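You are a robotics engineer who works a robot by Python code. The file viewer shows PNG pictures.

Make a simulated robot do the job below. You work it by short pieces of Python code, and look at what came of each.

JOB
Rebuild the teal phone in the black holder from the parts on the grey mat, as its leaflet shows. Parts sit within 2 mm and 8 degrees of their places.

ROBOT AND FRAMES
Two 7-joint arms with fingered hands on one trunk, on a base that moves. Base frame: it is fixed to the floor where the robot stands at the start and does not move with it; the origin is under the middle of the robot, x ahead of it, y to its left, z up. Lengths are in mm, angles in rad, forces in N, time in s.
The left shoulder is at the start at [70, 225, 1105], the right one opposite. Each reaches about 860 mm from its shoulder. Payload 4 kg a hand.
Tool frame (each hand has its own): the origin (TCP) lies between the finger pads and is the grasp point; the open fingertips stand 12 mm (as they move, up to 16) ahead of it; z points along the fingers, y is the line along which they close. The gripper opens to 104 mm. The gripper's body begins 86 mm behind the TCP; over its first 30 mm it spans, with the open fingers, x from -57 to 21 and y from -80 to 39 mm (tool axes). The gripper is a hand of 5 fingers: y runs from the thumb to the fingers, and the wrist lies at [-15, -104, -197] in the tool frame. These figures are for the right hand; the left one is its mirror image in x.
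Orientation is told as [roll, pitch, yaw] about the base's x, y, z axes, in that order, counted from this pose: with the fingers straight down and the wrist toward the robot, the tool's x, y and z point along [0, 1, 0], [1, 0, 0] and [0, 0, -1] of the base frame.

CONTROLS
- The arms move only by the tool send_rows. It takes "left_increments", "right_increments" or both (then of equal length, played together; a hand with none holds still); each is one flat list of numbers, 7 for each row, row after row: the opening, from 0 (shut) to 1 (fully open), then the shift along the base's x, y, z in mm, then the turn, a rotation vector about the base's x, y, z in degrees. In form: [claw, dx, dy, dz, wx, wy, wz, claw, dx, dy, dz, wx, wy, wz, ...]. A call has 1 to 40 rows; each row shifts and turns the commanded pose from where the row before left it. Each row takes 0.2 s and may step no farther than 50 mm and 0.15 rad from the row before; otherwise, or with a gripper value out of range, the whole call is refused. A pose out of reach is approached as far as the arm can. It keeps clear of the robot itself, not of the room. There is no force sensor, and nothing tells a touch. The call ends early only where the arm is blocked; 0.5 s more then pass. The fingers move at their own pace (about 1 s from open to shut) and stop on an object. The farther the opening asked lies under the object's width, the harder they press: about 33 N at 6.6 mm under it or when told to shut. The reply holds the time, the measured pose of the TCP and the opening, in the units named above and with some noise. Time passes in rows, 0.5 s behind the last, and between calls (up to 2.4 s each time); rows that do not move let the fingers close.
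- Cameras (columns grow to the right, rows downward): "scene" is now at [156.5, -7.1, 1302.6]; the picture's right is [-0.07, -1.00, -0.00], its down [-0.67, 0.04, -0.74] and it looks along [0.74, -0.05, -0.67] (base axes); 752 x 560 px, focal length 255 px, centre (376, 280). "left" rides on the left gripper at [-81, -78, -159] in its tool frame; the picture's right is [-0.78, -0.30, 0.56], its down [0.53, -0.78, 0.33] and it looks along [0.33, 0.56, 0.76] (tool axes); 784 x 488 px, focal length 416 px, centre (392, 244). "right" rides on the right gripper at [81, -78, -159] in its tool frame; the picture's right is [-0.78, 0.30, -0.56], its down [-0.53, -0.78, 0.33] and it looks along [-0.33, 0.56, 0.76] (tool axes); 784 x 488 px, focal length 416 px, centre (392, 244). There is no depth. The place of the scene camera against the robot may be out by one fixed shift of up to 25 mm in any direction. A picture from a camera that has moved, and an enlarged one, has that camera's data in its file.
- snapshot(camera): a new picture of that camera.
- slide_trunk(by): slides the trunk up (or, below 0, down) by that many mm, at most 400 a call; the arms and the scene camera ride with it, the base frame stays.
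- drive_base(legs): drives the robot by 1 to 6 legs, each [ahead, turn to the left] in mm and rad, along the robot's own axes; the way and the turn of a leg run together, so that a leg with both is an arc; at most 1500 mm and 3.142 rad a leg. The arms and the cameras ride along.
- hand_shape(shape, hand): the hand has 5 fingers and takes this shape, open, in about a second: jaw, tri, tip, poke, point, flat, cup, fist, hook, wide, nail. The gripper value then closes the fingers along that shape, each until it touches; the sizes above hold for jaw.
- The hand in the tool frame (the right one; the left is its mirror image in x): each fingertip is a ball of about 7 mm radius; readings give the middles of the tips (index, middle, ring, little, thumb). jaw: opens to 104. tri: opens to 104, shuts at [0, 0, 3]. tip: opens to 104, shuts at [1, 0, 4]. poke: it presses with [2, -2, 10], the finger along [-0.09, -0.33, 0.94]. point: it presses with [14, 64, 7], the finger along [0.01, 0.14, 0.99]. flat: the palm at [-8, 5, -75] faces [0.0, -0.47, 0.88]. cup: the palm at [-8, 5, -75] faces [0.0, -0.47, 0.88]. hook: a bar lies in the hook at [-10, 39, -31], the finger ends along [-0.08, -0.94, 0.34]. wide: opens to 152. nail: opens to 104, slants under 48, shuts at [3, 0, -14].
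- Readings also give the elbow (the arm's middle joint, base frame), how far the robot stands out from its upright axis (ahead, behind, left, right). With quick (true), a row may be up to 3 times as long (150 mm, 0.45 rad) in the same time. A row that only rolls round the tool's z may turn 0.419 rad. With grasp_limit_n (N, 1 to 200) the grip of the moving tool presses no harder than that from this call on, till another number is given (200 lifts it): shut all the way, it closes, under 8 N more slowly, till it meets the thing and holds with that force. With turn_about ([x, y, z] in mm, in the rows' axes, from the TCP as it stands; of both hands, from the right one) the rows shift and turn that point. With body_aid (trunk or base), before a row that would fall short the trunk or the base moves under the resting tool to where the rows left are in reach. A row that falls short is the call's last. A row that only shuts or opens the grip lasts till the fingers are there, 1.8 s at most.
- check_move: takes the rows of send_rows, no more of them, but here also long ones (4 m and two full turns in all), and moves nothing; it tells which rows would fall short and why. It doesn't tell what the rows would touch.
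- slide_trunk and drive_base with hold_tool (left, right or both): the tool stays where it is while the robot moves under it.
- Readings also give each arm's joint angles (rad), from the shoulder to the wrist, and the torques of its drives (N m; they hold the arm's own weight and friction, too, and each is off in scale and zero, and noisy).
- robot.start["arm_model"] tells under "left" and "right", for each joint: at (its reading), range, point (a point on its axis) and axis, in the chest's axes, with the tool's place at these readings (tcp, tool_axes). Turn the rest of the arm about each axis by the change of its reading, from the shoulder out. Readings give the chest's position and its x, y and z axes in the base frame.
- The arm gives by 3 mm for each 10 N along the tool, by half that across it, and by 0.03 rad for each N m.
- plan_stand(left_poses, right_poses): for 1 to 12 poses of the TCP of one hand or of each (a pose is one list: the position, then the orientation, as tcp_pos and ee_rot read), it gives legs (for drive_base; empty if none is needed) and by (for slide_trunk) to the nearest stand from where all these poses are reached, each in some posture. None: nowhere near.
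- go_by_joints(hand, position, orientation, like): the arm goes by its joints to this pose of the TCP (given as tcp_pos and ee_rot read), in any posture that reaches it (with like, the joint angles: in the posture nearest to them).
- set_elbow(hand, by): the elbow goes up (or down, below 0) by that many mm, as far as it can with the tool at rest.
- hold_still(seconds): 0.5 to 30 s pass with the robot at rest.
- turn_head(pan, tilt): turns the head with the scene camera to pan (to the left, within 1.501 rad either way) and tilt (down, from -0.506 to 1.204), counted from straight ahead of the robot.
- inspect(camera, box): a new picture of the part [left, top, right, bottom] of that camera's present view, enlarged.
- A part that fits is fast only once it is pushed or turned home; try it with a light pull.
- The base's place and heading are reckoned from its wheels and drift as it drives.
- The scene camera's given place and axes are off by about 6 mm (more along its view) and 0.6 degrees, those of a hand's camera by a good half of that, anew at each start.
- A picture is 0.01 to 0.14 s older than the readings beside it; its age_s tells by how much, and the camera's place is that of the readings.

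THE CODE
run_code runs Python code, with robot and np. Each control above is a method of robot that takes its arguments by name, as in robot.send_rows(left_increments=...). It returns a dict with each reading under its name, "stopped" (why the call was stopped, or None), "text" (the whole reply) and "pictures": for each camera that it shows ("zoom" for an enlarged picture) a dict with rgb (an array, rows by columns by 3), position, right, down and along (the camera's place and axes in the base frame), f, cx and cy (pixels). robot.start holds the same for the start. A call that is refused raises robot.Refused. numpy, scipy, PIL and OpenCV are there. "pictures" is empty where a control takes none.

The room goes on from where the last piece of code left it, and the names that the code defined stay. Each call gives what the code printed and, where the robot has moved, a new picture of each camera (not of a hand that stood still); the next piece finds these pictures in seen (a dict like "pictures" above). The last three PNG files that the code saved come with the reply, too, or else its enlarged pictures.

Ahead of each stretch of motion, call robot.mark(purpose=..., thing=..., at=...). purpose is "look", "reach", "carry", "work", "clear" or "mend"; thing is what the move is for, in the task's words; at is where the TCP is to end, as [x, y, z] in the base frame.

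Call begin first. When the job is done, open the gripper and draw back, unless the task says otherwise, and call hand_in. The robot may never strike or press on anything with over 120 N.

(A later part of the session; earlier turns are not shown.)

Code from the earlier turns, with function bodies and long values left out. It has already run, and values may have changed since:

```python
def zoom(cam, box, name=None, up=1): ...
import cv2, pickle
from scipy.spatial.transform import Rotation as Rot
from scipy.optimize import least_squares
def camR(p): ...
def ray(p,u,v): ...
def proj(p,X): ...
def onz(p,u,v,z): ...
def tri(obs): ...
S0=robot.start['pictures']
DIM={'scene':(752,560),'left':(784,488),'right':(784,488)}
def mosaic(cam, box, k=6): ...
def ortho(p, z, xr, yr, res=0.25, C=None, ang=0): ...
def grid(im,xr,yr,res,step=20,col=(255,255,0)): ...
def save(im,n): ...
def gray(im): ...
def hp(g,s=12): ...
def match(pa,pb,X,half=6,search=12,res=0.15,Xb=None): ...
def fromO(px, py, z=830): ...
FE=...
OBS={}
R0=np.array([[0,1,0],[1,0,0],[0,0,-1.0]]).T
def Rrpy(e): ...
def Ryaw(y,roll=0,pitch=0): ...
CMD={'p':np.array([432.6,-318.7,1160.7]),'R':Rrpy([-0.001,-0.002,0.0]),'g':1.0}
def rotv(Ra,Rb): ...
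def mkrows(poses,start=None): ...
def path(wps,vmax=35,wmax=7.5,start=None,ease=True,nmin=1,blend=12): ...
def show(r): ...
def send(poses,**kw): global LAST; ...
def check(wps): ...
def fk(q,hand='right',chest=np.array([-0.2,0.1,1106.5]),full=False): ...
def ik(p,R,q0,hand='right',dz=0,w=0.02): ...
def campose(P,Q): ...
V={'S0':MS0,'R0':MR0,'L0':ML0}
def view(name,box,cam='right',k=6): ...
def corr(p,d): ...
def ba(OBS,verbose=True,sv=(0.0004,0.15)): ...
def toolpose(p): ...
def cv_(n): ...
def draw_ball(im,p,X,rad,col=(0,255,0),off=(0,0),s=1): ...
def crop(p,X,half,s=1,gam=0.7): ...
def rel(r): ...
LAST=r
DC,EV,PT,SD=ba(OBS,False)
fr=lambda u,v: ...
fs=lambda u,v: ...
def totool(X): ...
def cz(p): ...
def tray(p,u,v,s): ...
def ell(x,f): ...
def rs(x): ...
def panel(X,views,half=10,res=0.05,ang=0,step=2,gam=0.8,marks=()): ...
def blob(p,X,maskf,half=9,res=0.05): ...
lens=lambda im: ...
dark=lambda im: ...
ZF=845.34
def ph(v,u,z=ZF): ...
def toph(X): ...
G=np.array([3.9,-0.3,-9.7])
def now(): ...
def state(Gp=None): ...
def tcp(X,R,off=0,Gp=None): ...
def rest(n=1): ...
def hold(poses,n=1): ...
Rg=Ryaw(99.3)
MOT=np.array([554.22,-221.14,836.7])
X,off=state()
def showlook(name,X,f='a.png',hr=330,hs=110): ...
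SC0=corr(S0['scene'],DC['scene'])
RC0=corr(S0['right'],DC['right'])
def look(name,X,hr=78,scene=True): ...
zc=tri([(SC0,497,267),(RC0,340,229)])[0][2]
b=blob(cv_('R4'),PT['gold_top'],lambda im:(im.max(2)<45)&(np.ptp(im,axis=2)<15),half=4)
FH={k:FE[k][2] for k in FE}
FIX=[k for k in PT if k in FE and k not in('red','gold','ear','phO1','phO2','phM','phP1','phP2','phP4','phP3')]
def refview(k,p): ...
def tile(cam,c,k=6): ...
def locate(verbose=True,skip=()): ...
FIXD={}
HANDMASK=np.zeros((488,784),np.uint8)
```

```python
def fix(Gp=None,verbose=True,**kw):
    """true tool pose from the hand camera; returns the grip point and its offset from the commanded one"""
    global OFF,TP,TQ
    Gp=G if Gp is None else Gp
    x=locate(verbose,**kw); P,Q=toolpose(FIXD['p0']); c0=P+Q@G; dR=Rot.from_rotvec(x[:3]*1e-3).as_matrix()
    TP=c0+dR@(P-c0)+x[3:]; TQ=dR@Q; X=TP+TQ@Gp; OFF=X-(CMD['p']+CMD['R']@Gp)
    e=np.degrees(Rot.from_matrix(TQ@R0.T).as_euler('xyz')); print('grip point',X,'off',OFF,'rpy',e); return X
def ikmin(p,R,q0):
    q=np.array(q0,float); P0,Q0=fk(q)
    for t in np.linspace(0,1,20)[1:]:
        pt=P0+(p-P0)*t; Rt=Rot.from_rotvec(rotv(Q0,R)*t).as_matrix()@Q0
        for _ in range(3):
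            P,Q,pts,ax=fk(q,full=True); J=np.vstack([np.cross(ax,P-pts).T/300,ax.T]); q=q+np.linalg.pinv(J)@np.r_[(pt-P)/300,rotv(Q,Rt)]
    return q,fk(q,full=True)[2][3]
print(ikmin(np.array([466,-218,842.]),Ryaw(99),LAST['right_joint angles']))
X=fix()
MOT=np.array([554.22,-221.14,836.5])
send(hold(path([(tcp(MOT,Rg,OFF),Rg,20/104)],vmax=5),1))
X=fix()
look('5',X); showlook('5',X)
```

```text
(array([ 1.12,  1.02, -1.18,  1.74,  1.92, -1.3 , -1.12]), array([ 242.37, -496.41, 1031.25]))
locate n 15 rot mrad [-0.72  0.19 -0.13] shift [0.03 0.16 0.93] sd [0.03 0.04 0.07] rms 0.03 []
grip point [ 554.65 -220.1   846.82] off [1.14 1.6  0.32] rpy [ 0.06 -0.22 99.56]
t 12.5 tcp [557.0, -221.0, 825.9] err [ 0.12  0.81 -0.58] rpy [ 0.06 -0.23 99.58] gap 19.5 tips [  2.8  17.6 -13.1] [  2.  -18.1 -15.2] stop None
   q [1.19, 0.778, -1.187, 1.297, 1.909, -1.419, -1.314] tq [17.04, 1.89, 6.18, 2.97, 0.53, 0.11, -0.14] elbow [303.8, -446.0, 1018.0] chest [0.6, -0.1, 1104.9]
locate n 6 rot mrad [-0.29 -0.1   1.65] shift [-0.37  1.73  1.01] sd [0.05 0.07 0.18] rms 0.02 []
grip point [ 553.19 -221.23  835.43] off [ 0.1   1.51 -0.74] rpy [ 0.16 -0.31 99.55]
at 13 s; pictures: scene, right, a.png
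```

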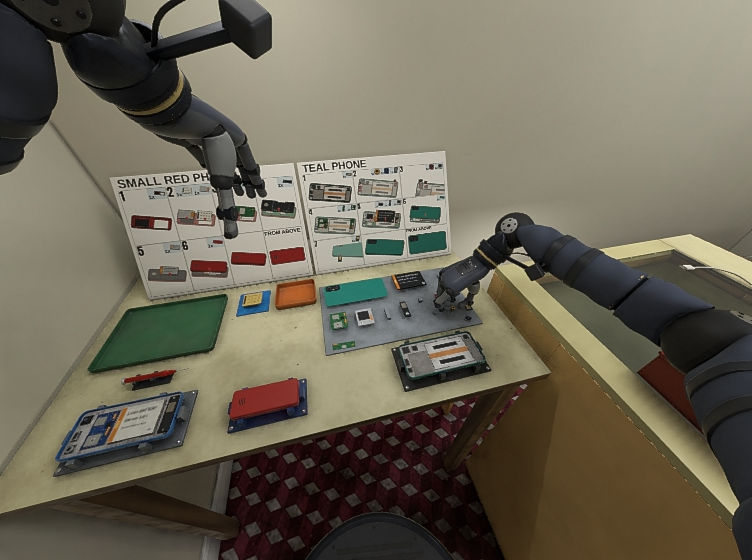

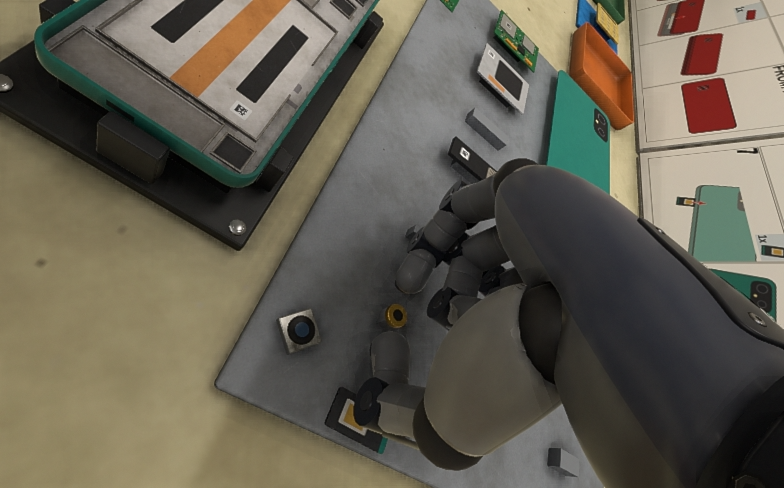

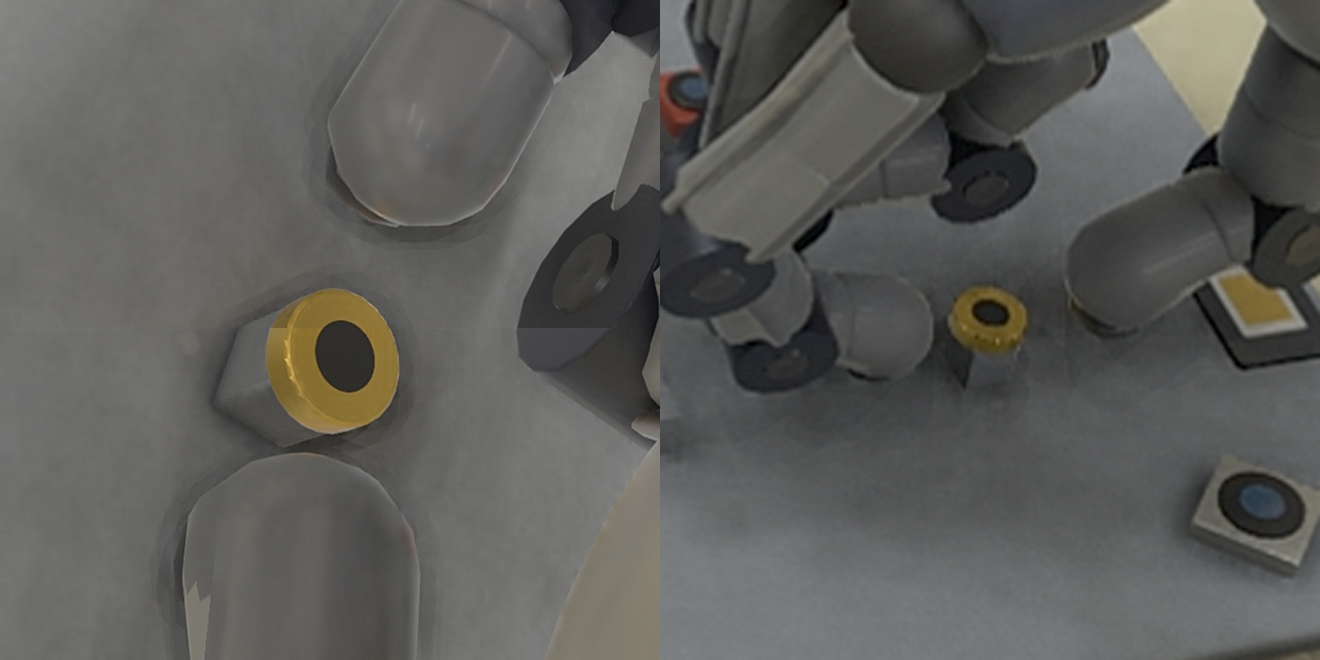

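```python
send(hold(path([(tcp(MOT,Rg,OFF),Rg,14/104)],vmax=5,nmin=2),2),grasp_limit_n=5)
X=fix()
look('6',X); showlook('6',X)
```

```text
t 13.7 tcp [557.3, -221.5, 827.2] err [-0.62  0.22 -0.34] rpy [ 0.06 -0.23 99.69] gap 14.2 tips [  2.2  15.3 -12.7] [  2.3 -15.7 -14.4] stop None
   q [1.192, 0.777, -1.187, 1.292, 1.909, -1.422, -1.316] tq [17.03, 2.38, 6.23, 2.77, 0.58, 0.02, -0.11] elbow [301.8, -439.3, 1019.5] chest [0.5, -0.1, 1104.9]
locate n 13 rot mrad [-1.72  0.47  0.1 ] shift [-0.09  0.09  0.1 ] sd [0.04 0.05 0.11] rms 0.03 []
grip point [ 554.31 -221.03  836.53] off [ 0.19  1.61 -0.72] rpy [ 0.07 -0.25 99.59]
at 14 s; pictures: scene, right, a.png
```

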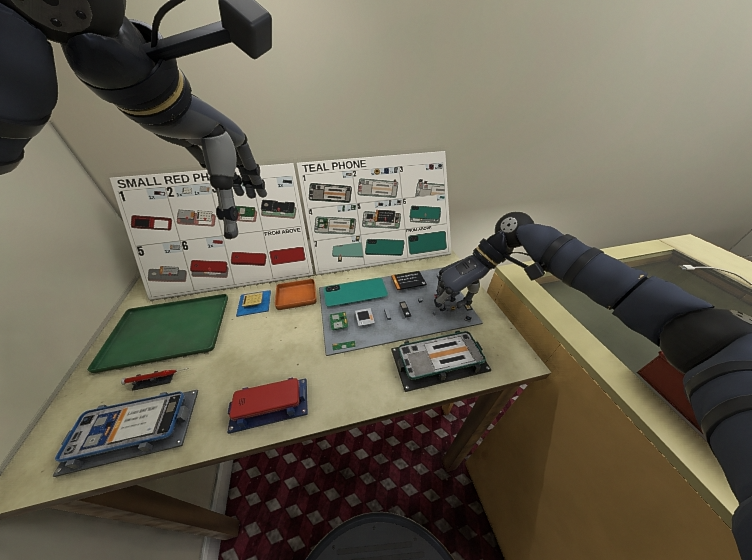

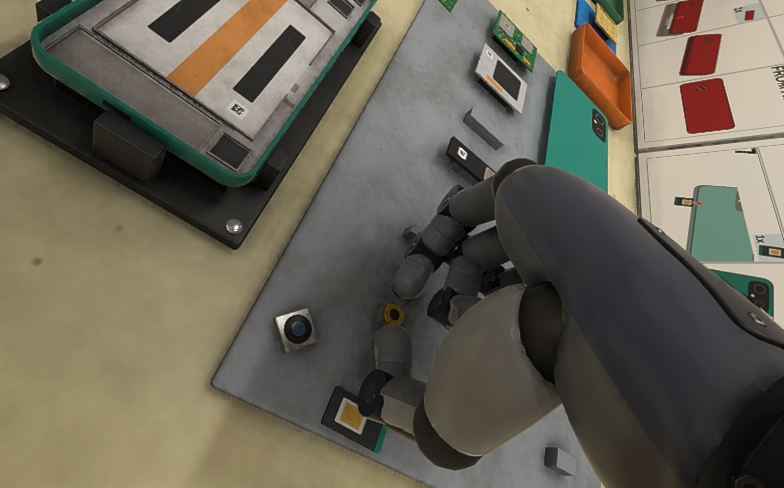

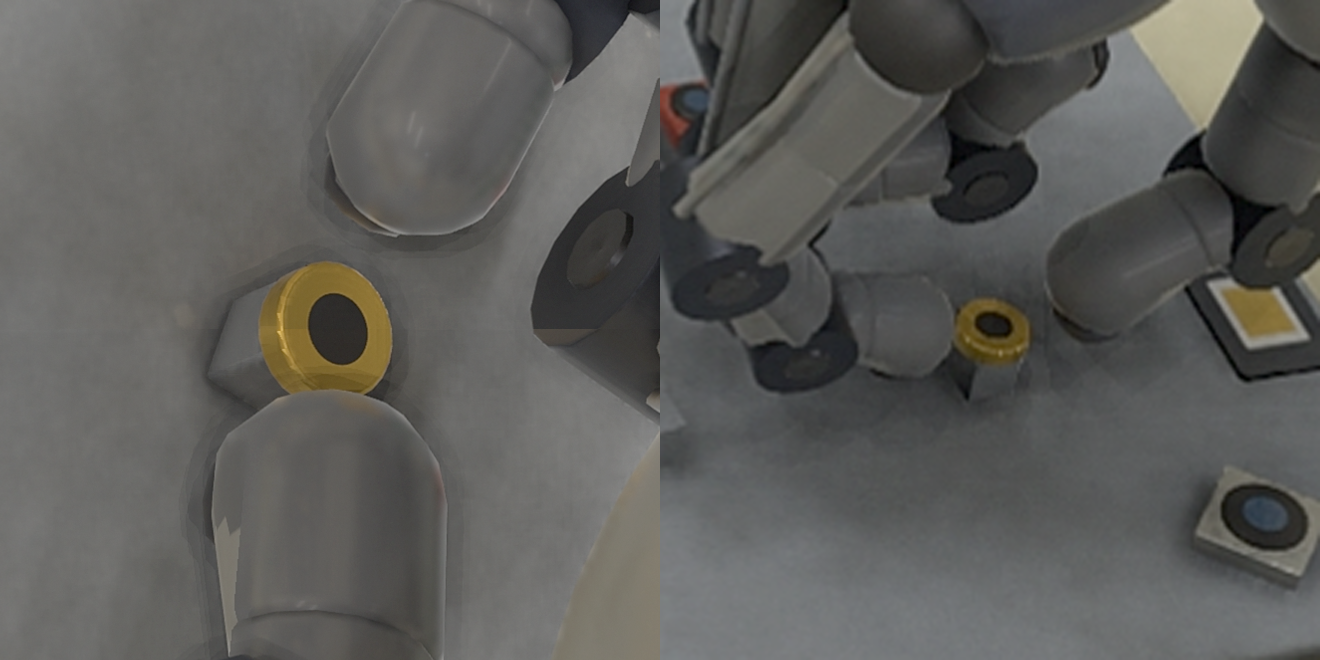

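```python
def fixview(n):
    """store the present pose fix for view n"""
    EV[n]=FIXD['d'].copy()
def cv_(n):
    p=corr(V[n],DC[V[n]['cam']]); return corr(p,EV[n]) if n in EV else p
fixview('R6')
def balls(name,X,ri,rt,si,st):
    _,o1=crop(cv_('R'+name),X,330,1.0); _,o2=crop(cv_('S'+name),X,110,3.0); out=[]
    for a,b in((ri,si),(rt,st)):
        Y,e=tri([(cv_('R'+name),o1[0]+a[0],o1[1]+a[1]),(cv_('S'+name),o2[0]+(b[0]-660)/3,o2[1]+b[1]/3)]); print(TQ.T@(Y-TP),Y,e); out.append(TQ.T@(Y-TP))
    return out
b6=balls('6',X,(420,143),(330,505),(898,326),(1110,272))
def drawballs(name,X,bs,f='a.png'):
    ims=[]
    for n,h,s in(('R'+name,330,1.0),('S'+name,66,5.0)):
        p=cv_(n); im,off=crop(p,X+[0,0,4],h,s)
        for b,rad in zip(bs,(6.9,7.7)): draw_ball(im,p,TP+TQ@b,rad,off=off,s=s)
        ims.append(im)
    h=max(i.shape[0] for i in ims); save(np.hstack([np.pad(i,((0,h-i.shape[0]),(0,0),(0,0))) for i in ims]),f)
drawballs('6',X,b6)
```

```text
[  4.16  14.18 -14.54] [ 551.65 -206.82  841.43] [0.17, 0.17]
[  4.48 -15.58 -18.09] [ 556.3  -236.23  844.85] [0.11, 0.11]
at 14 s; pictures: a.png
```

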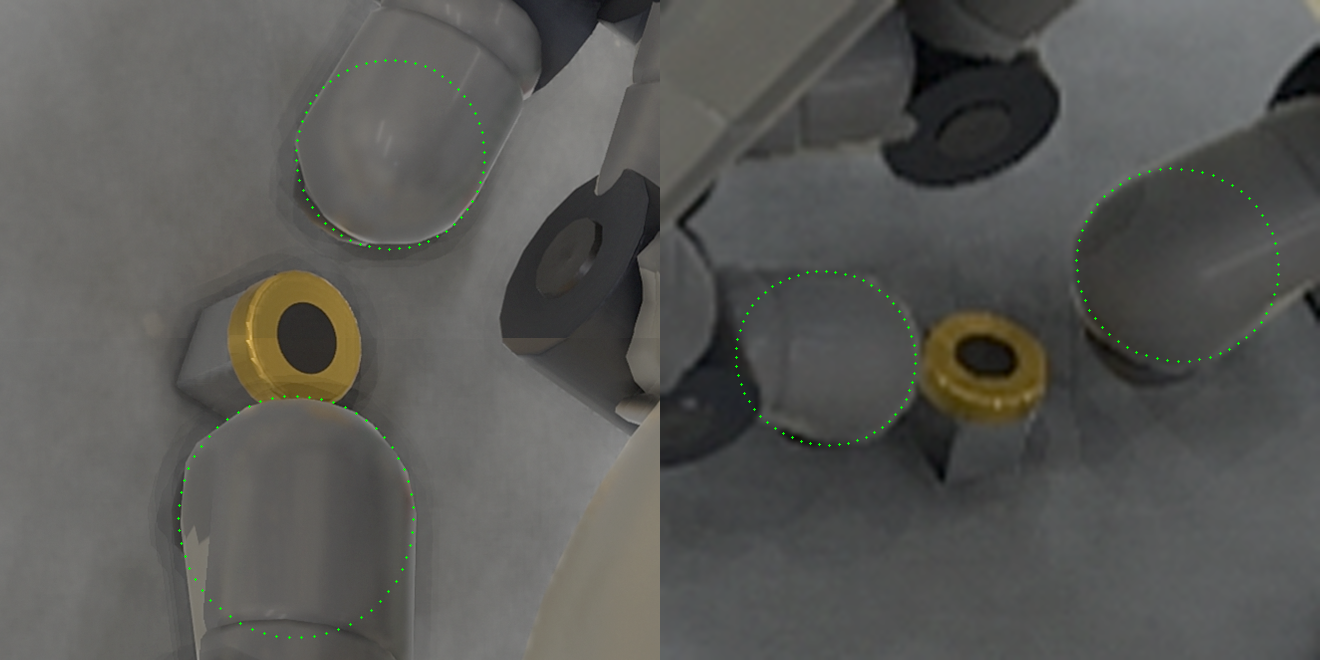

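```python
send([(CMD['p'],CMD['R'],0.0)]*2,grasp_limit_n=5)
X=fix()
look('7',X); fixview('R7'); showlook('7',X)
```

```text
t 15.2 tcp [557.3, -221.6, 827.1] err [-0.62  0.12 -0.44] rpy [ 0.06 -0.23 99.58] gap 4.2 tips [  4.2   8.3 -12.5] [  3.5 -12.1 -16.7] stop None
   q [1.192, 0.777, -1.187, 1.292, 1.909, -1.422, -1.316] tq [17.16, 2.04, 6.1, 2.68, 0.54, -0.02, -0.15] elbow [301.8, -439.3, 1019.5] chest [0.5, -0.1, 1104.9]
locate n 14 rot mrad [-1.82  0.39  0.11] shift [-0.06  0.03  0.11] sd [0.03 0.04 0.08] rms 0.03 []
grip point [ 554.24 -221.11  836.52] off [ 0.12  1.54 -0.72] rpy [ 0.07 -0.24 99.58]
at 15 s; pictures: scene, right, a.png
```

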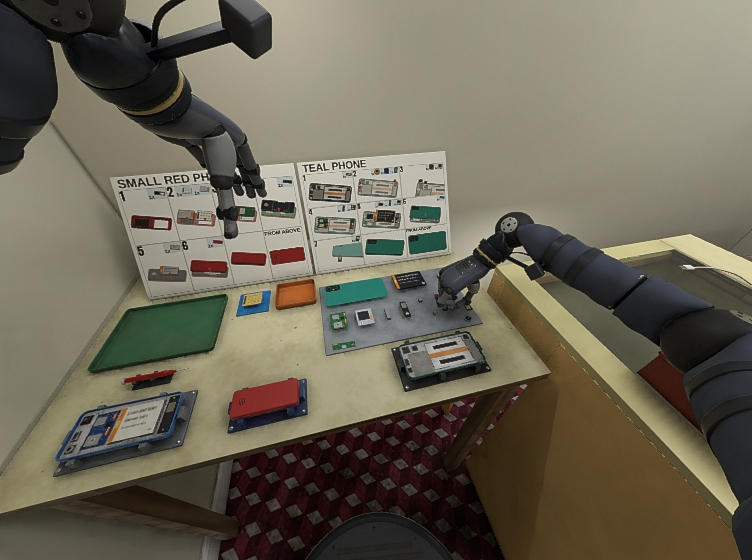

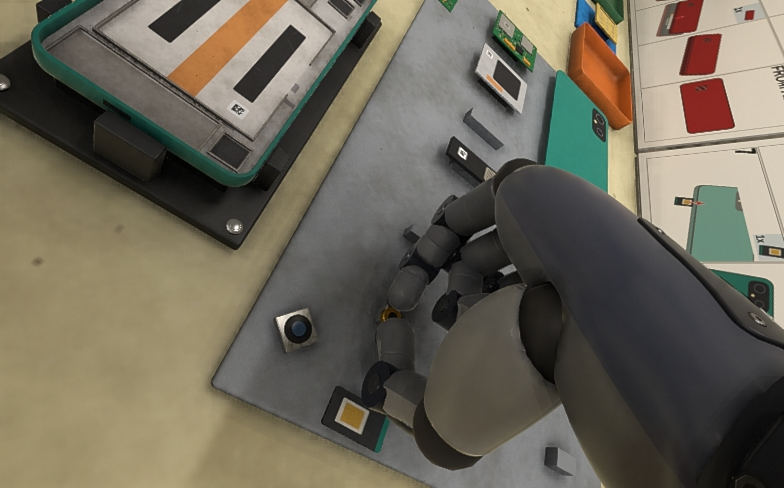

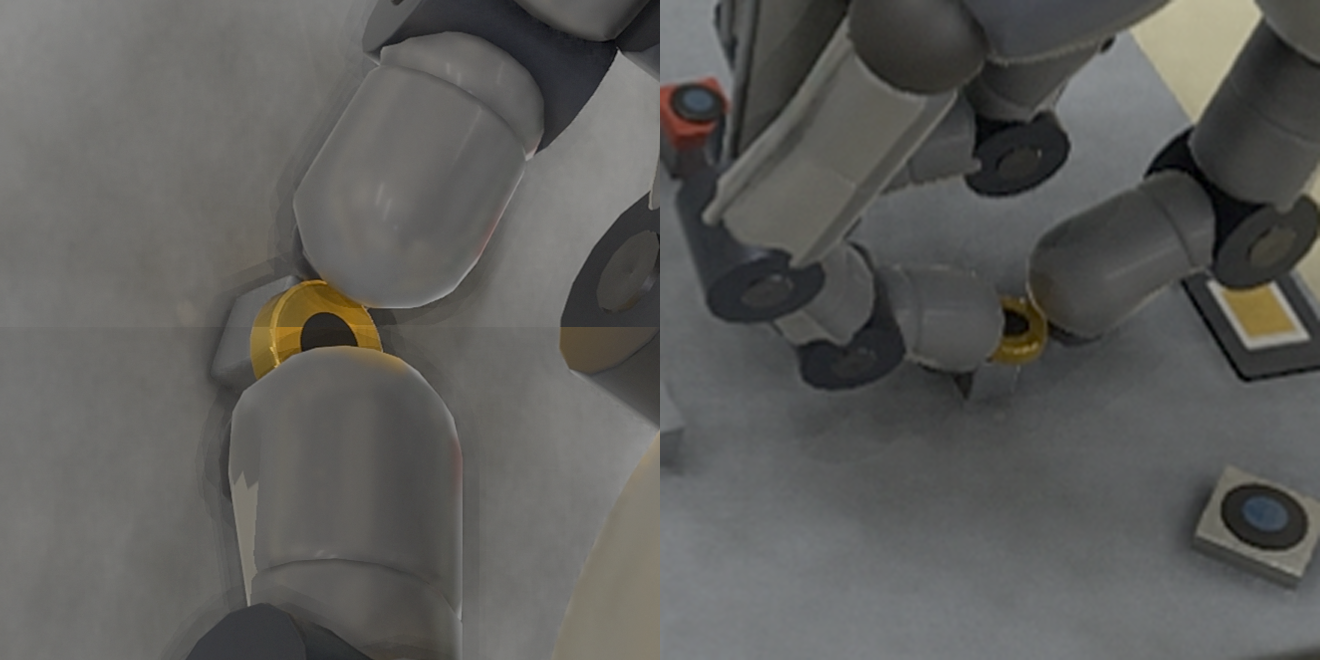

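```python
save(np.vstack([panel(np.array([554.5,-223.1,z]),['R7','S7'],9,0.04,9.5) for z in(837.95,835)]),'b.png')
PA=9.55
PK={'motor':ph(25.3,-51.5),'silver':ph(24.6,82.5),'red':ph(24.6,63.5),'ear':ph(-1.8,89.0),'blue':ph(-18.7,88.6),'mb':ph(-9.96,63.1),'bat':ph(-0.2,0.2),'sub':ph(-8.2,-51.8)}
print(PK)
GP=TQ.T@(np.array([554.5,-223.1,836.45])-TP); print(GP)
X=TP+TQ@GP
tgt=PK['motor']+[0,0,12]
robot.mark(purpose="carry", thing="gold vibration motor to its pocket", at=[float(x) for x in tcp(PK['motor']+[0,0,6.5],Rg,OFF,GP)])
ps=path([(tcp(X+[0,0,16],Rg,OFF,GP),Rg,0)],vmax=8,ease=False)
st=dict(p=ps[-1][0],R=Rg,g=0)
ps+=path([(tcp(X+[-8,0,36],Rg,OFF,GP),Rg,0),(tcp(tgt+[8,0,16],Rg,OFF,GP),Rg,0),(tcp(tgt,Rg,OFF,GP),Rg,0)],vmax=25,start=st)
send(hold(ps,1))
X=fix(GP)
look('8',X); fixview('R8'); showlook('8',X)
```

```text
{'motor': array([ 463.09, -218.79,  845.34]), 'silver': array([440.17, -86.76, 845.34]), 'red': array([ 443.32, -105.5 ,  845.34]), 'ear': array([413.06, -84.73, 845.34]), 'blue': array([396.46, -87.93, 845.34]), 'mb': array([ 409.31, -111.63,  845.34]), 'bat': array([ 429.37, -172.04,  845.34]), 'sub': array([ 430.11, -224.64,  845.34])}
[ 3.98 -2.31 -9.63]
t 17.5 tcp [465.1, -217.4, 847.7] err [-1.42  0.01 -0.73] rpy [-0.06 -0.23 99.58] gap 4.1 tips [  4.2   8.3 -12.5] [  3.5 -12.1 -16.7] stop None
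   q [1.143, 1.025, -1.194, 1.745, 1.936, -1.307, -1.129] tq [13.17, 2.95, 6.53, 1.82, 0.61, 0.12, -0.16] elbow [242.9, -497.9, 1036.7] chest [-0.5, 1.2, 1107.0]
locate n 8 rot mrad [-0.42  1.72 -1.02] shift [-0.68  1.17  1.14] sd [0.05 0.07 0.14] rms 0.04 []
grip point [ 462.39 -219.2   857.01] off [-0.58  1.12 -1.05] rpy [-0.04 -0.18 99.58]
at 17 s; pictures: scene, right, b.png, a.png
```

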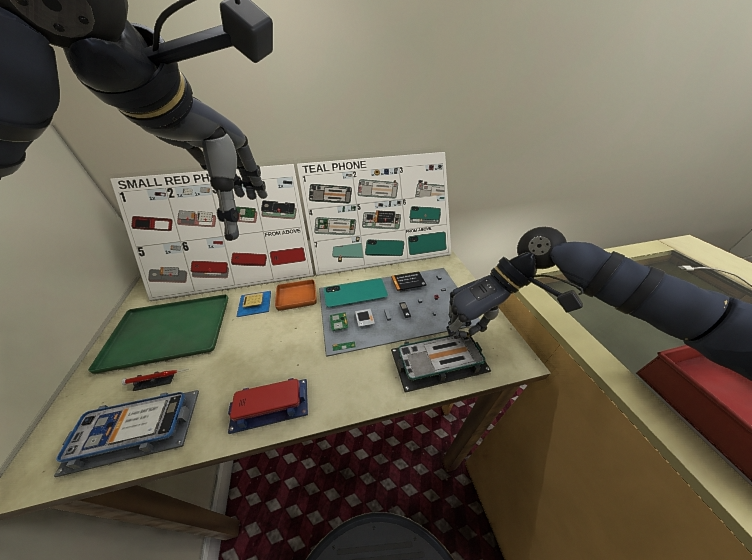

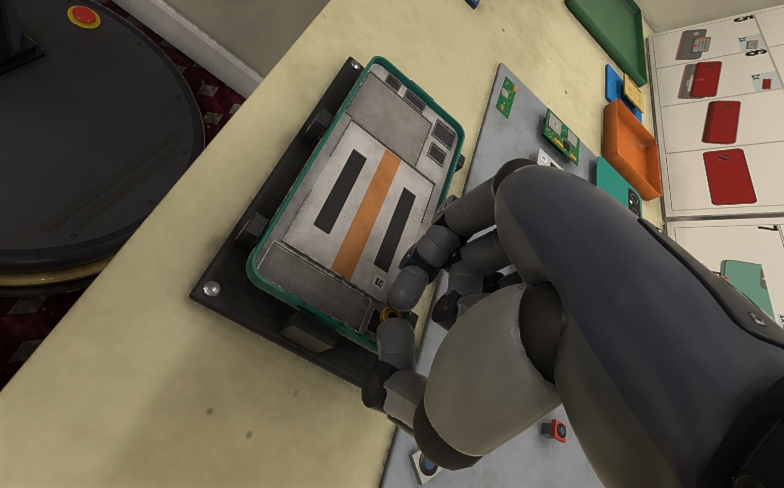

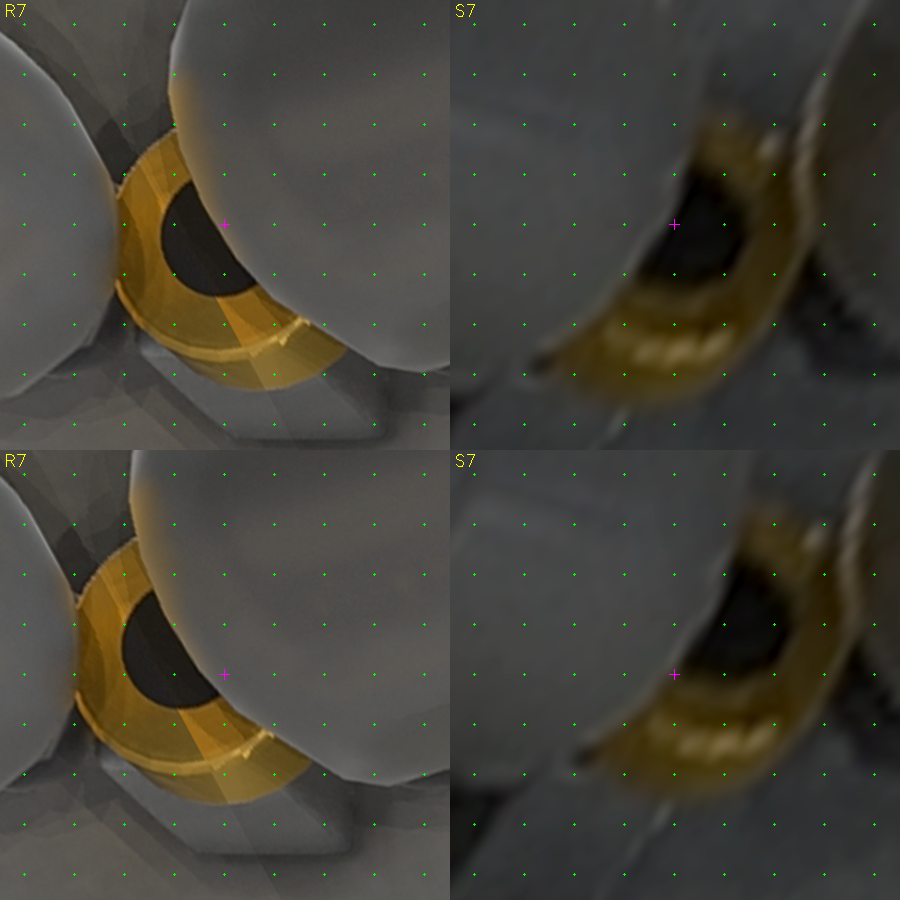

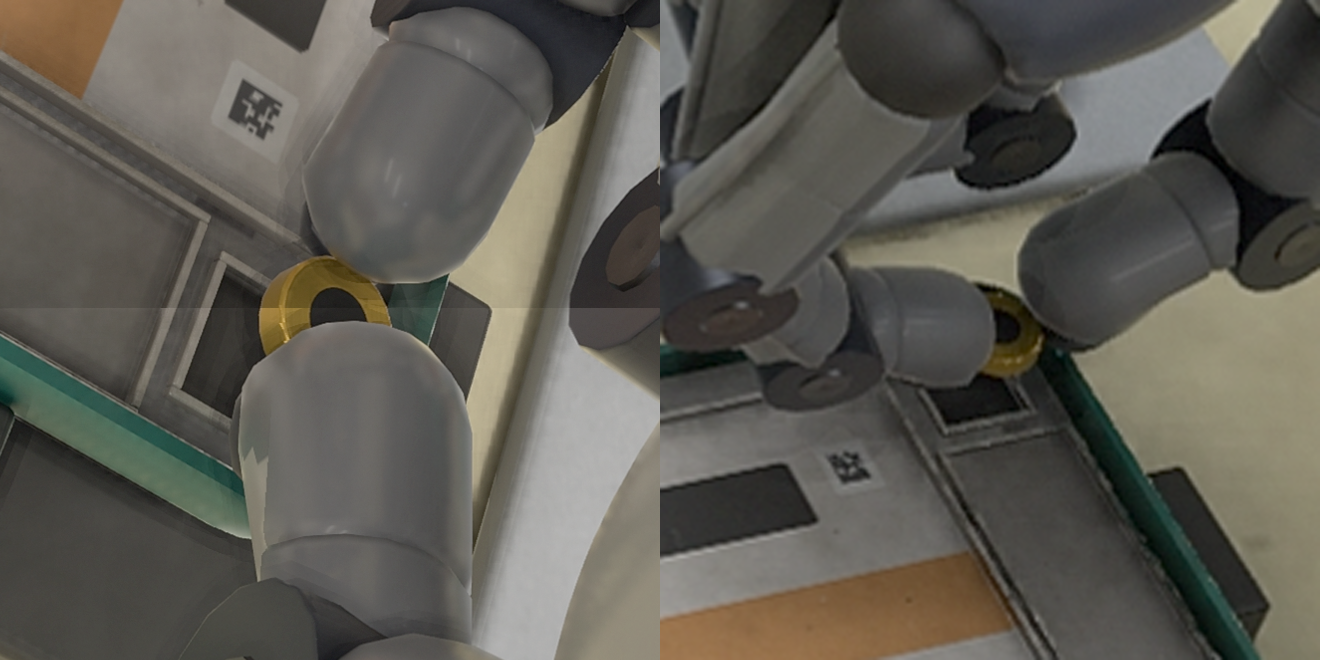

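```python
from scipy.ndimage import map_coordinates
def fixscene(n,verbose=True):
    EV.pop(n,None); p=cv_(n); q=cv_('S0'); Xs=[];U=[]
    for k in FIX:
        c=proj(p,PT[k])[0]
        if not(25<c[0]<p['rgb'].shape[1]-25 and 25<c[1]<p['rgb'].shape[0]-25): continue
        m=match(q,p,onz(q,*OBS[k]['S0'],PT[k][2]),FH[k],3,0.15,Xb=PT[k])
        if m and m[2]>0.9: Xs.append(PT[k]);U.append(m[1])
    if not Xs: print('scene: no marks'); return
    Xs=np.array(Xs);U=np.array(U); sc=np.array([1e-3]*3+[1]*3)
    s=least_squares(lambda x:np.r_[((proj(corr(p,x*sc),Xs)-U)/0.3).ravel(),x[:3]/1.0,x[3:]/0.7],np.zeros(6),loss='soft_l1')
    EV[n]=s.x*sc
    if verbose: print('scene fix n',len(Xs),'px before',(U-proj(p,Xs)).mean(0),'rms after',np.sqrt((s.fun[:-6]**2).mean())*0.3)
def circ(r,z,n=48,side=False,c=(0,0)):
    t=np.arange(n)*2*np.pi/n; u=np.c_[np.cos(t),np.sin(t),0*t]
    return [(u[i]*r+[c[0],c[1],z],np.array([-u[i,1],u[i,0],0]),[u[i]] if side else [np.array([0,0,1.])]) for i in range(n)]
def seg(a,b,normals,step=0.6,m=0.4):
    a,b=np.array(a,float),np.array(b,float); L=np.linalg.norm(b-a); d=(b-a)/L
    return [(a+d*s,d,[np.array(n,float) for n in normals]) for s in np.linspace(m,L-m,max(2,min(40,int(L/step))))]
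def rect(a,b,z,normals=None,c=(0,0),m=0.4):
    out=[]
    for (p,q,n) in(((a,-b),(a,b),(1,0,0)),((-a,-b),(-a,b),(-1,0,0)),((-a,b),(a,b),(0,1,0)),((-a,-b),(a,-b),(0,-1,0))):
        out+=seg((p[0]+c[0],p[1]+c[1],z),(q[0]+c[0],q[1]+c[1],z),[n] if normals=='side' else [(0,0,1)],m=m)
    return out
def boxm(a,b,h,m=0.4,bottom=True): return rect(a/2,b/2,h,m=m)+(rect(a/2,b/2,0,'side',m=m) if bottom else [])
MODEL={'motor':circ(4.8,2.85)+circ(2.5,3.0)+circ(4.8,0.1,side=True)}
def fingers(rd=None):
    ft=np.array((rd or LAST)['right_fingertips']); o=np.array([0.8,-0.3,-2.0]); bi,bt=ft[0]+o,ft[4]+o
    nail=(rd or LAST)['right_finger_gap']<45
    di=np.array([0,18,-3.]) if nail else np.array([0,2,-25.]); dt=np.array([-1,-23,-7.]) if nail else np.array([0,-2,-25.])
    return [(TP+TQ@bi,TP+TQ@(bi+di),7.6),(TP+TQ@bt,TP+TQ@(bt+dt),8.4)]
def hidden(o,X,caps):
    h=np.zeros(len(X),bool); d=X-o; L=np.linalg.norm(d,axis=1); d=d/L[:,None]
    for a,b,r in caps:
        for t in np.linspace(0,1,8):
            c=a+(b-a)*t; s=np.clip(d@(c-o),0,L); h|=np.linalg.norm(o+d*s[:,None]-c,axis=1)<r
    return h
def fitpose(model,X0,Rm,views,caps=(),prior=(2,2,2,8,8,8),ranges=(1.2,0.8,0.5,0.35,0.3),f='b.png',half=9,mask=None,verbose=True):
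    Pm=np.array([m[0] for m in model]);Tm=np.array([m[1] for m in model]); x=np.zeros(6); cams=[cv_(n) if isinstance(n,str) else n for n in views]
    ims=[cv2.GaussianBlur(255*(p['rgb']/255.).astype(np.float32)**0.7,(0,0),0.9) for p in cams]
    def pose(x): return X0+x[:3],Rot.from_rotvec(np.radians(x[3:])).as_matrix()@Rm
    for rg in ranges:
        X,R=pose(x); W=X+Pm@R.T; data=[]
        for p,im in zip(cams,ims):
            vis=np.array([any((p['position']-W[i])@(R@n)/np.linalg.norm(p['position']-W[i])>0.12 for n in model[i][2]) for i in range(len(model))])&~hidden(p['position'],W,caps)
            if mask is not None: vis&=mask(p,Pm,W)
            uv=proj(p,W); t=proj(p,W+0.1*Tm@R.T)-uv; t/=np.linalg.norm(t,axis=1)[:,None]; nn=np.c_[-t[:,1],t[:,0]]
            mpp=((X-p['position'])@p['along'])/p['f']; K=max(rg/mpp,1.6); ss=np.linspace(-K*1.5,K*1.5,41)
            vis&=(uv[:,0]>8)&(uv[:,1]>8)&(uv[:,0]<im.shape[1]-8)&(uv[:,1]<im.shape[0]-8)
            idx=np.where(vis)[0]
            if len(idx)==0: data.append((idx,np.zeros((0,2)),np.zeros((0,2)),np.zeros(0),mpp)); continue
            def samp(o):
                pts=uv[idx,None,:]+nn[idx,None,:]*(ss[None,:,None]+o)-0.5
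                return np.mean([np.stack([map_coordinates(im[...,c],[(pts+t[idx,None,:]*k)[...,1],(pts+t[idx,None,:]*k)[...,0]],order=1) for c in range(3)],-1) for k in(-1,0,1)],0)
            g=np.linalg.norm(samp(0.7)-samp(-0.7),axis=2); gw=g*np.exp(-0.5*(ss/K)**2)[None]
            ismax=np.zeros_like(g,bool); ismax[:,1:-1]=(g[:,1:-1]>=g[:,:-2])&(g[:,1:-1]>=g[:,2:]); gw=gw*ismax
            j=gw.argmax(1); st=gw.max(1); ok=st>4
            data.append((idx[ok],(uv[idx]+nn[idx]*ss[j][:,None])[ok],nn[idx][ok],np.clip(st[ok]/15,0.3,1),mpp))
        def res(x):
            X,R=pose(x); W=X+Pm@R.T; out=[x/np.array(prior)]
            for p,(idx,e,n,w,mpp) in zip(cams,data):
                if len(idx): out.append(((proj(p,W[idx])-e)*n).sum(1)*w*mpp/(0.12+0.4*mpp))
            return np.concatenate(out)
        s=least_squares(res,x,loss='cauchy'); x=s.x
    X,R=pose(x); sd=np.sqrt(np.diag(np.linalg.pinv(s.jac.T@s.jac)))
    if verbose: print('fit',X,'rpy',Rot.from_matrix(R).as_euler('xyz',degrees=True),'moved',x,'sd',sd,'n',[len(d[0]) for d in data])
    if f:
        outs=[]; W=X+Pm@R.T
        for p,(idx,e,n,w,mpp) in zip(cams,data):
            h=int(half/mpp); sc=330/h; im,off=crop(p,X+R@[0,0,1.5],h,sc)
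            for u in (proj(p,W[idx])-off)*sc-0.5 if len(idx) else []: cv2.circle(im,(int(round(u[0])),int(round(u[1]))),1,(0,255,0),-1)
            outs.append(im)
        h=max(i.shape[0] for i in outs); save(np.hstack([np.pad(i,((0,h-i.shape[0]),(0,0),(0,0))) for i in outs]),f)
    return X,R
fixscene('S8')
Xm,Rm=fitpose(MODEL['motor'],X+[-0.4,-0.3,-1.5],np.eye(3),['R8','S8'],fingers(),prior=(2,2,2,10,10,0.01))
save(panel(PK['motor']+[0,0,1],['R2','R8','S8'],9,0.05,PA,marks=[(5.7,5.7)]),'a.png')
```

```text
scene fix n 7 px before [ 0.22 -0.34] rms after 0.09204939827926412
fit [ 461.73 -219.45  855.78] rpy [-2.97  2.85 -0.07] moved [-0.26  0.05  0.27 -2.96  2.85  0.  ] sd [0.1  0.07 0.08 1.72 1.51 0.01] n [45, 67]
at 17 s; pictures: b.png, a.png
```

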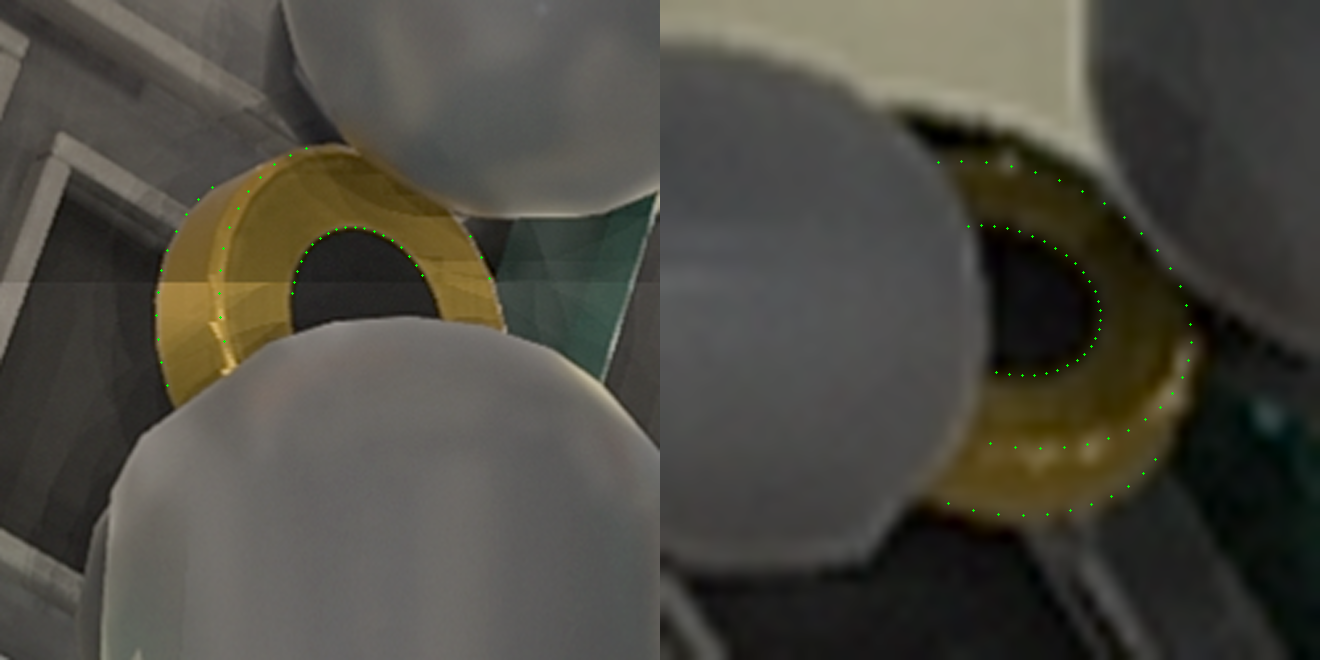

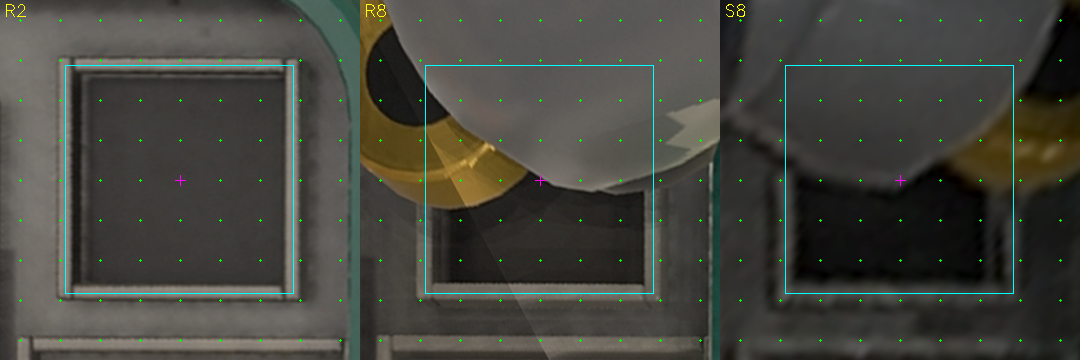

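```python
PK['motor']=ph(25.35,-51.35)
GP=TQ.T@(Xm-TP); RP=TQ.T@Rm; print(GP)
def upd(Gp):
    global OFF
    X=TP+TQ@Gp; OFF=X-(CMD['p']+CMD['R']@Gp); return X
upd(GP)
send(hold(path([(tcp(PK['motor']+[0,0,4.2],Rg,OFF,GP),Rg,0)],vmax=3),1))
X=fix(GP)
look('9',X+[0,0,2]); fixview('R9'); fixscene('S9'); showlook('9',X)
Xm,Rm=fitpose(MODEL['motor'],X,TQ@RP,['R9','S9'],fingers(),prior=(2,2,2,10,10,0.01)); print(Xm-PK['motor'])
```

```text
[ 4.66 -2.45 -8.41]
t 18.3 tcp [467.6, -217.6, 841.7] err [-0.31 -1.01 -0.48] rpy [ 0.06 -0.23 99.69] gap 4.1 tips [  4.2   8.3 -12.5] [  3.5 -12.1 -16.7] stop None
   q [1.134, 1.014, -1.197, 1.731, 1.93, -1.302, -1.138] tq [13.72, 2.76, 6.54, 2.21, 0.44, 0.22, -0.04] elbow [239.8, -497.9, 1033.7] chest [-0.3, 1.1, 1106.9]
locate n 15 rot mrad [-1.61 -1.66  0.18] shift [0.12 0.09 0.1 ] sd [0.04 0.06 0.1 ] rms 0.04 []
grip point [ 464.14 -218.91  849.74] off [ 0.44  0.85 -0.85] rpy [ 0.09 -0.24 99.6 ]
scene fix n 6 px before [-0.1  -0.43] rms after 0.05082377431158165
fit [ 464.28 -219.    849.75] rpy [-6.26  0.14 -0.14] moved [ 0.15 -0.09  0.01 -3.34 -2.84  0.  ] sd [0.1  0.08 0.08 1.91 1.53 0.01] n [45, 64]
[ 1.17 -0.36  4.41]
at 18 s; pictures: scene, right, a.png, b.png
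```

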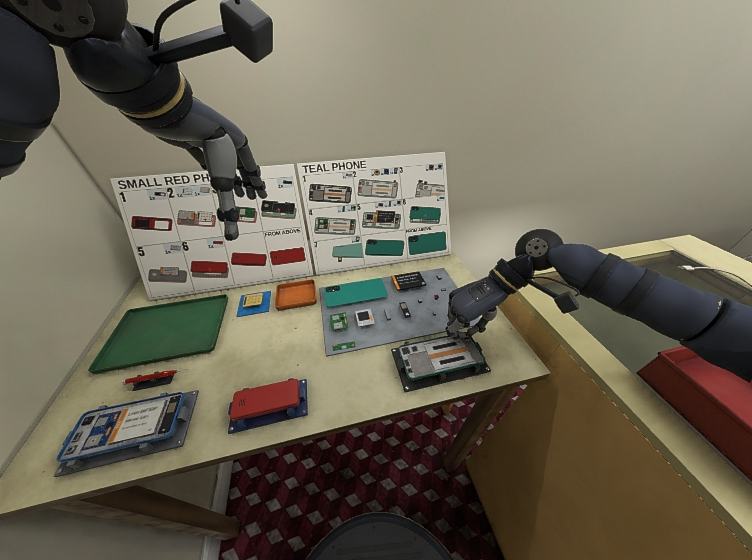

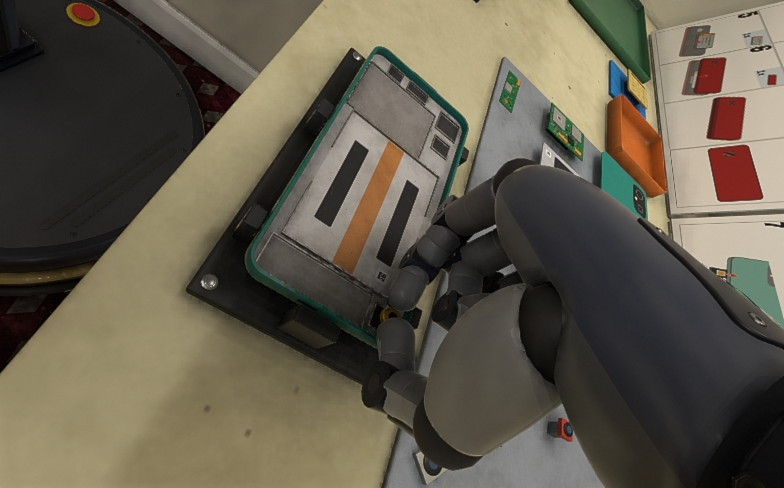

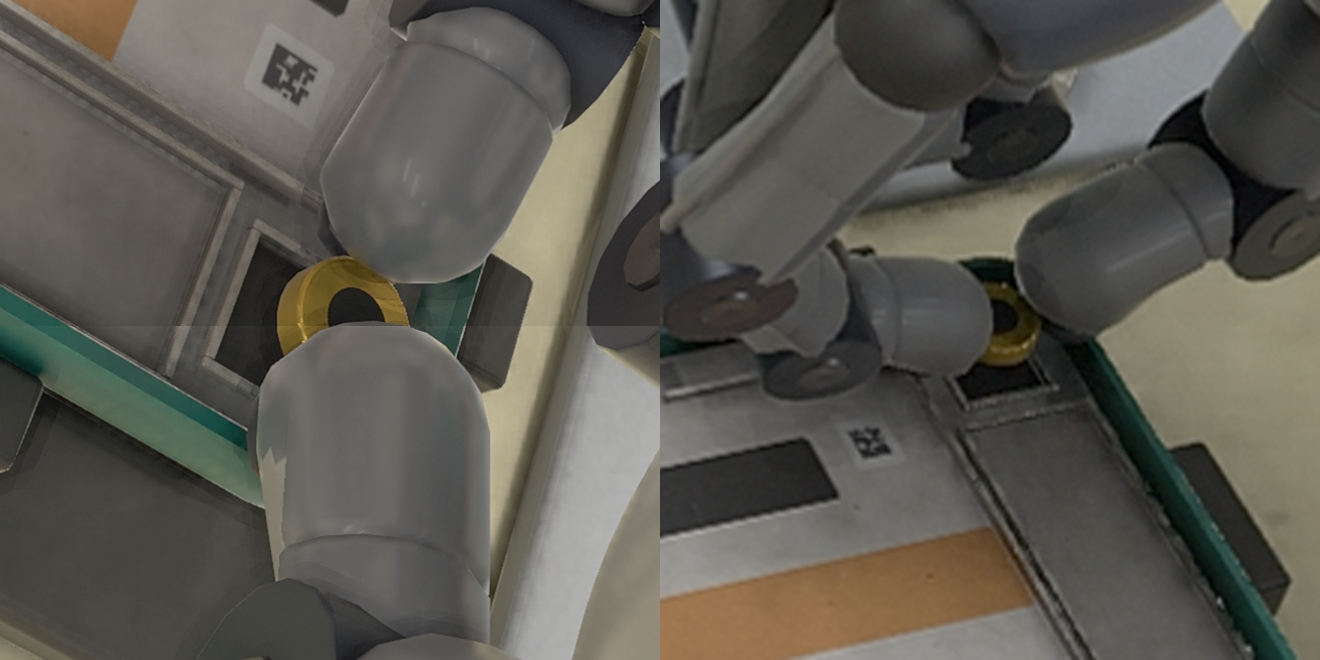

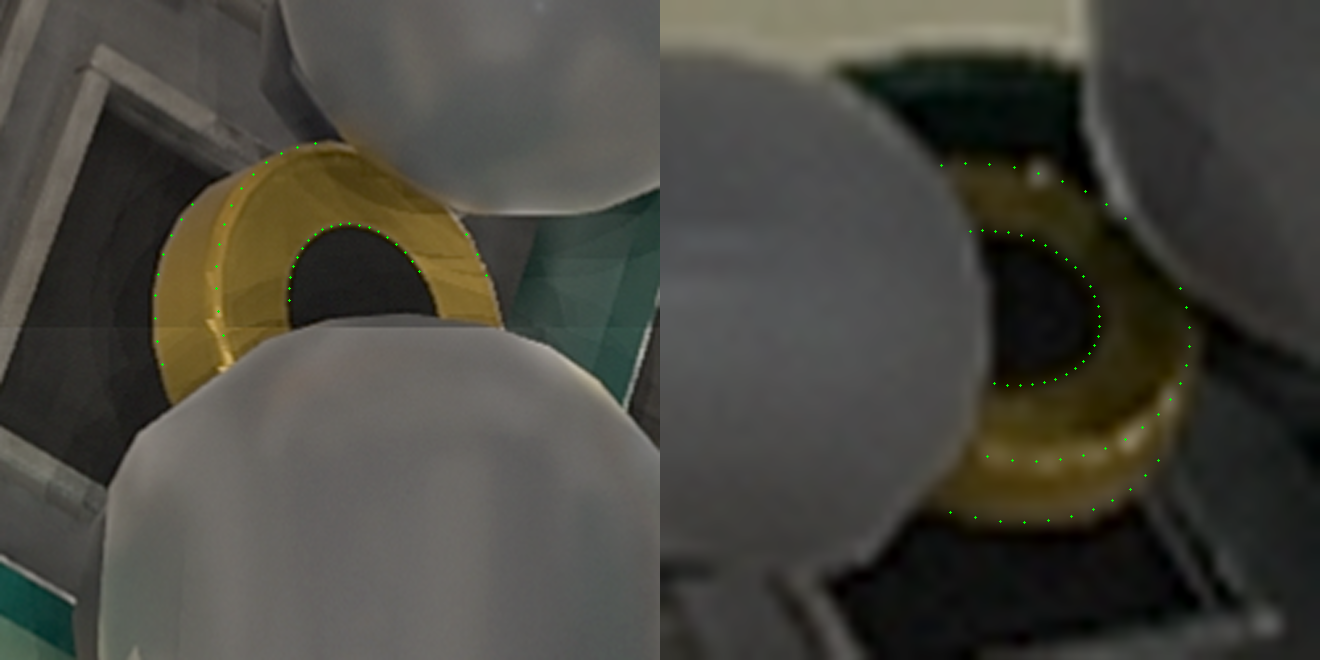

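```python
GP=(GP+TQ.T@(Xm-TP))/2; upd(GP)
send(hold(path([(tcp(PK['motor']+[0,0,3.8],Rg,OFF,GP),Rg,0)],vmax=3),1))
X=fix(GP); print(X-PK['motor'])
look('10',X+[0,0,2]); fixview('R10'); fixscene('S10'); showlook('10',X)
Xm,Rm=fitpose(MODEL['motor'],X,TQ@RP,['R10','S10'],fingers(),prior=(2,2,2,10,10,0.01)); print(Xm-PK['motor'])
```

```text
t 18.8 tcp [467.7, -217.2, 841.3] err [ 0.88 -0.93 -0.28] rpy [ 0.06 -0.23 99.69] gap 4.1 tips [  4.2   8.3 -12.5] [  3.5 -12.1 -16.7] stop None
   q [1.133, 1.016, -1.196, 1.735, 1.93, -1.3, -1.138] tq [13.51, 3.43, 6.49, 2.59, 0.45, 0.19, -0.12] elbow [244.0, -495.4, 1033.5] chest [-0.3, 1.1, 1106.9]
locate n 16 rot mrad [-0.48 -0.95 -0.19] shift [ 0.22  0.71 -0.26] sd [0.04 0.05 0.1 ] rms 0.03 []
grip point [ 463.35 -218.79  849.64] off [ 0.67  0.7  -0.34] rpy [ 0.07 -0.23 99.6 ]
[ 0.23 -0.15  4.3 ]
scene fix n 6 px before [-0.01 -0.44] rms after 0.05483580760870097
fit [ 463.34 -218.71  849.56] rpy [-3.29  2.49 -0.07] moved [-0.01  0.08 -0.08 -0.36 -0.48 -0.  ] sd [0.09 0.07 0.08 1.62 1.41 0.01] n [45, 66]
[ 0.22 -0.07  4.22]
at 19 s; pictures: scene, a.png, b.png
```

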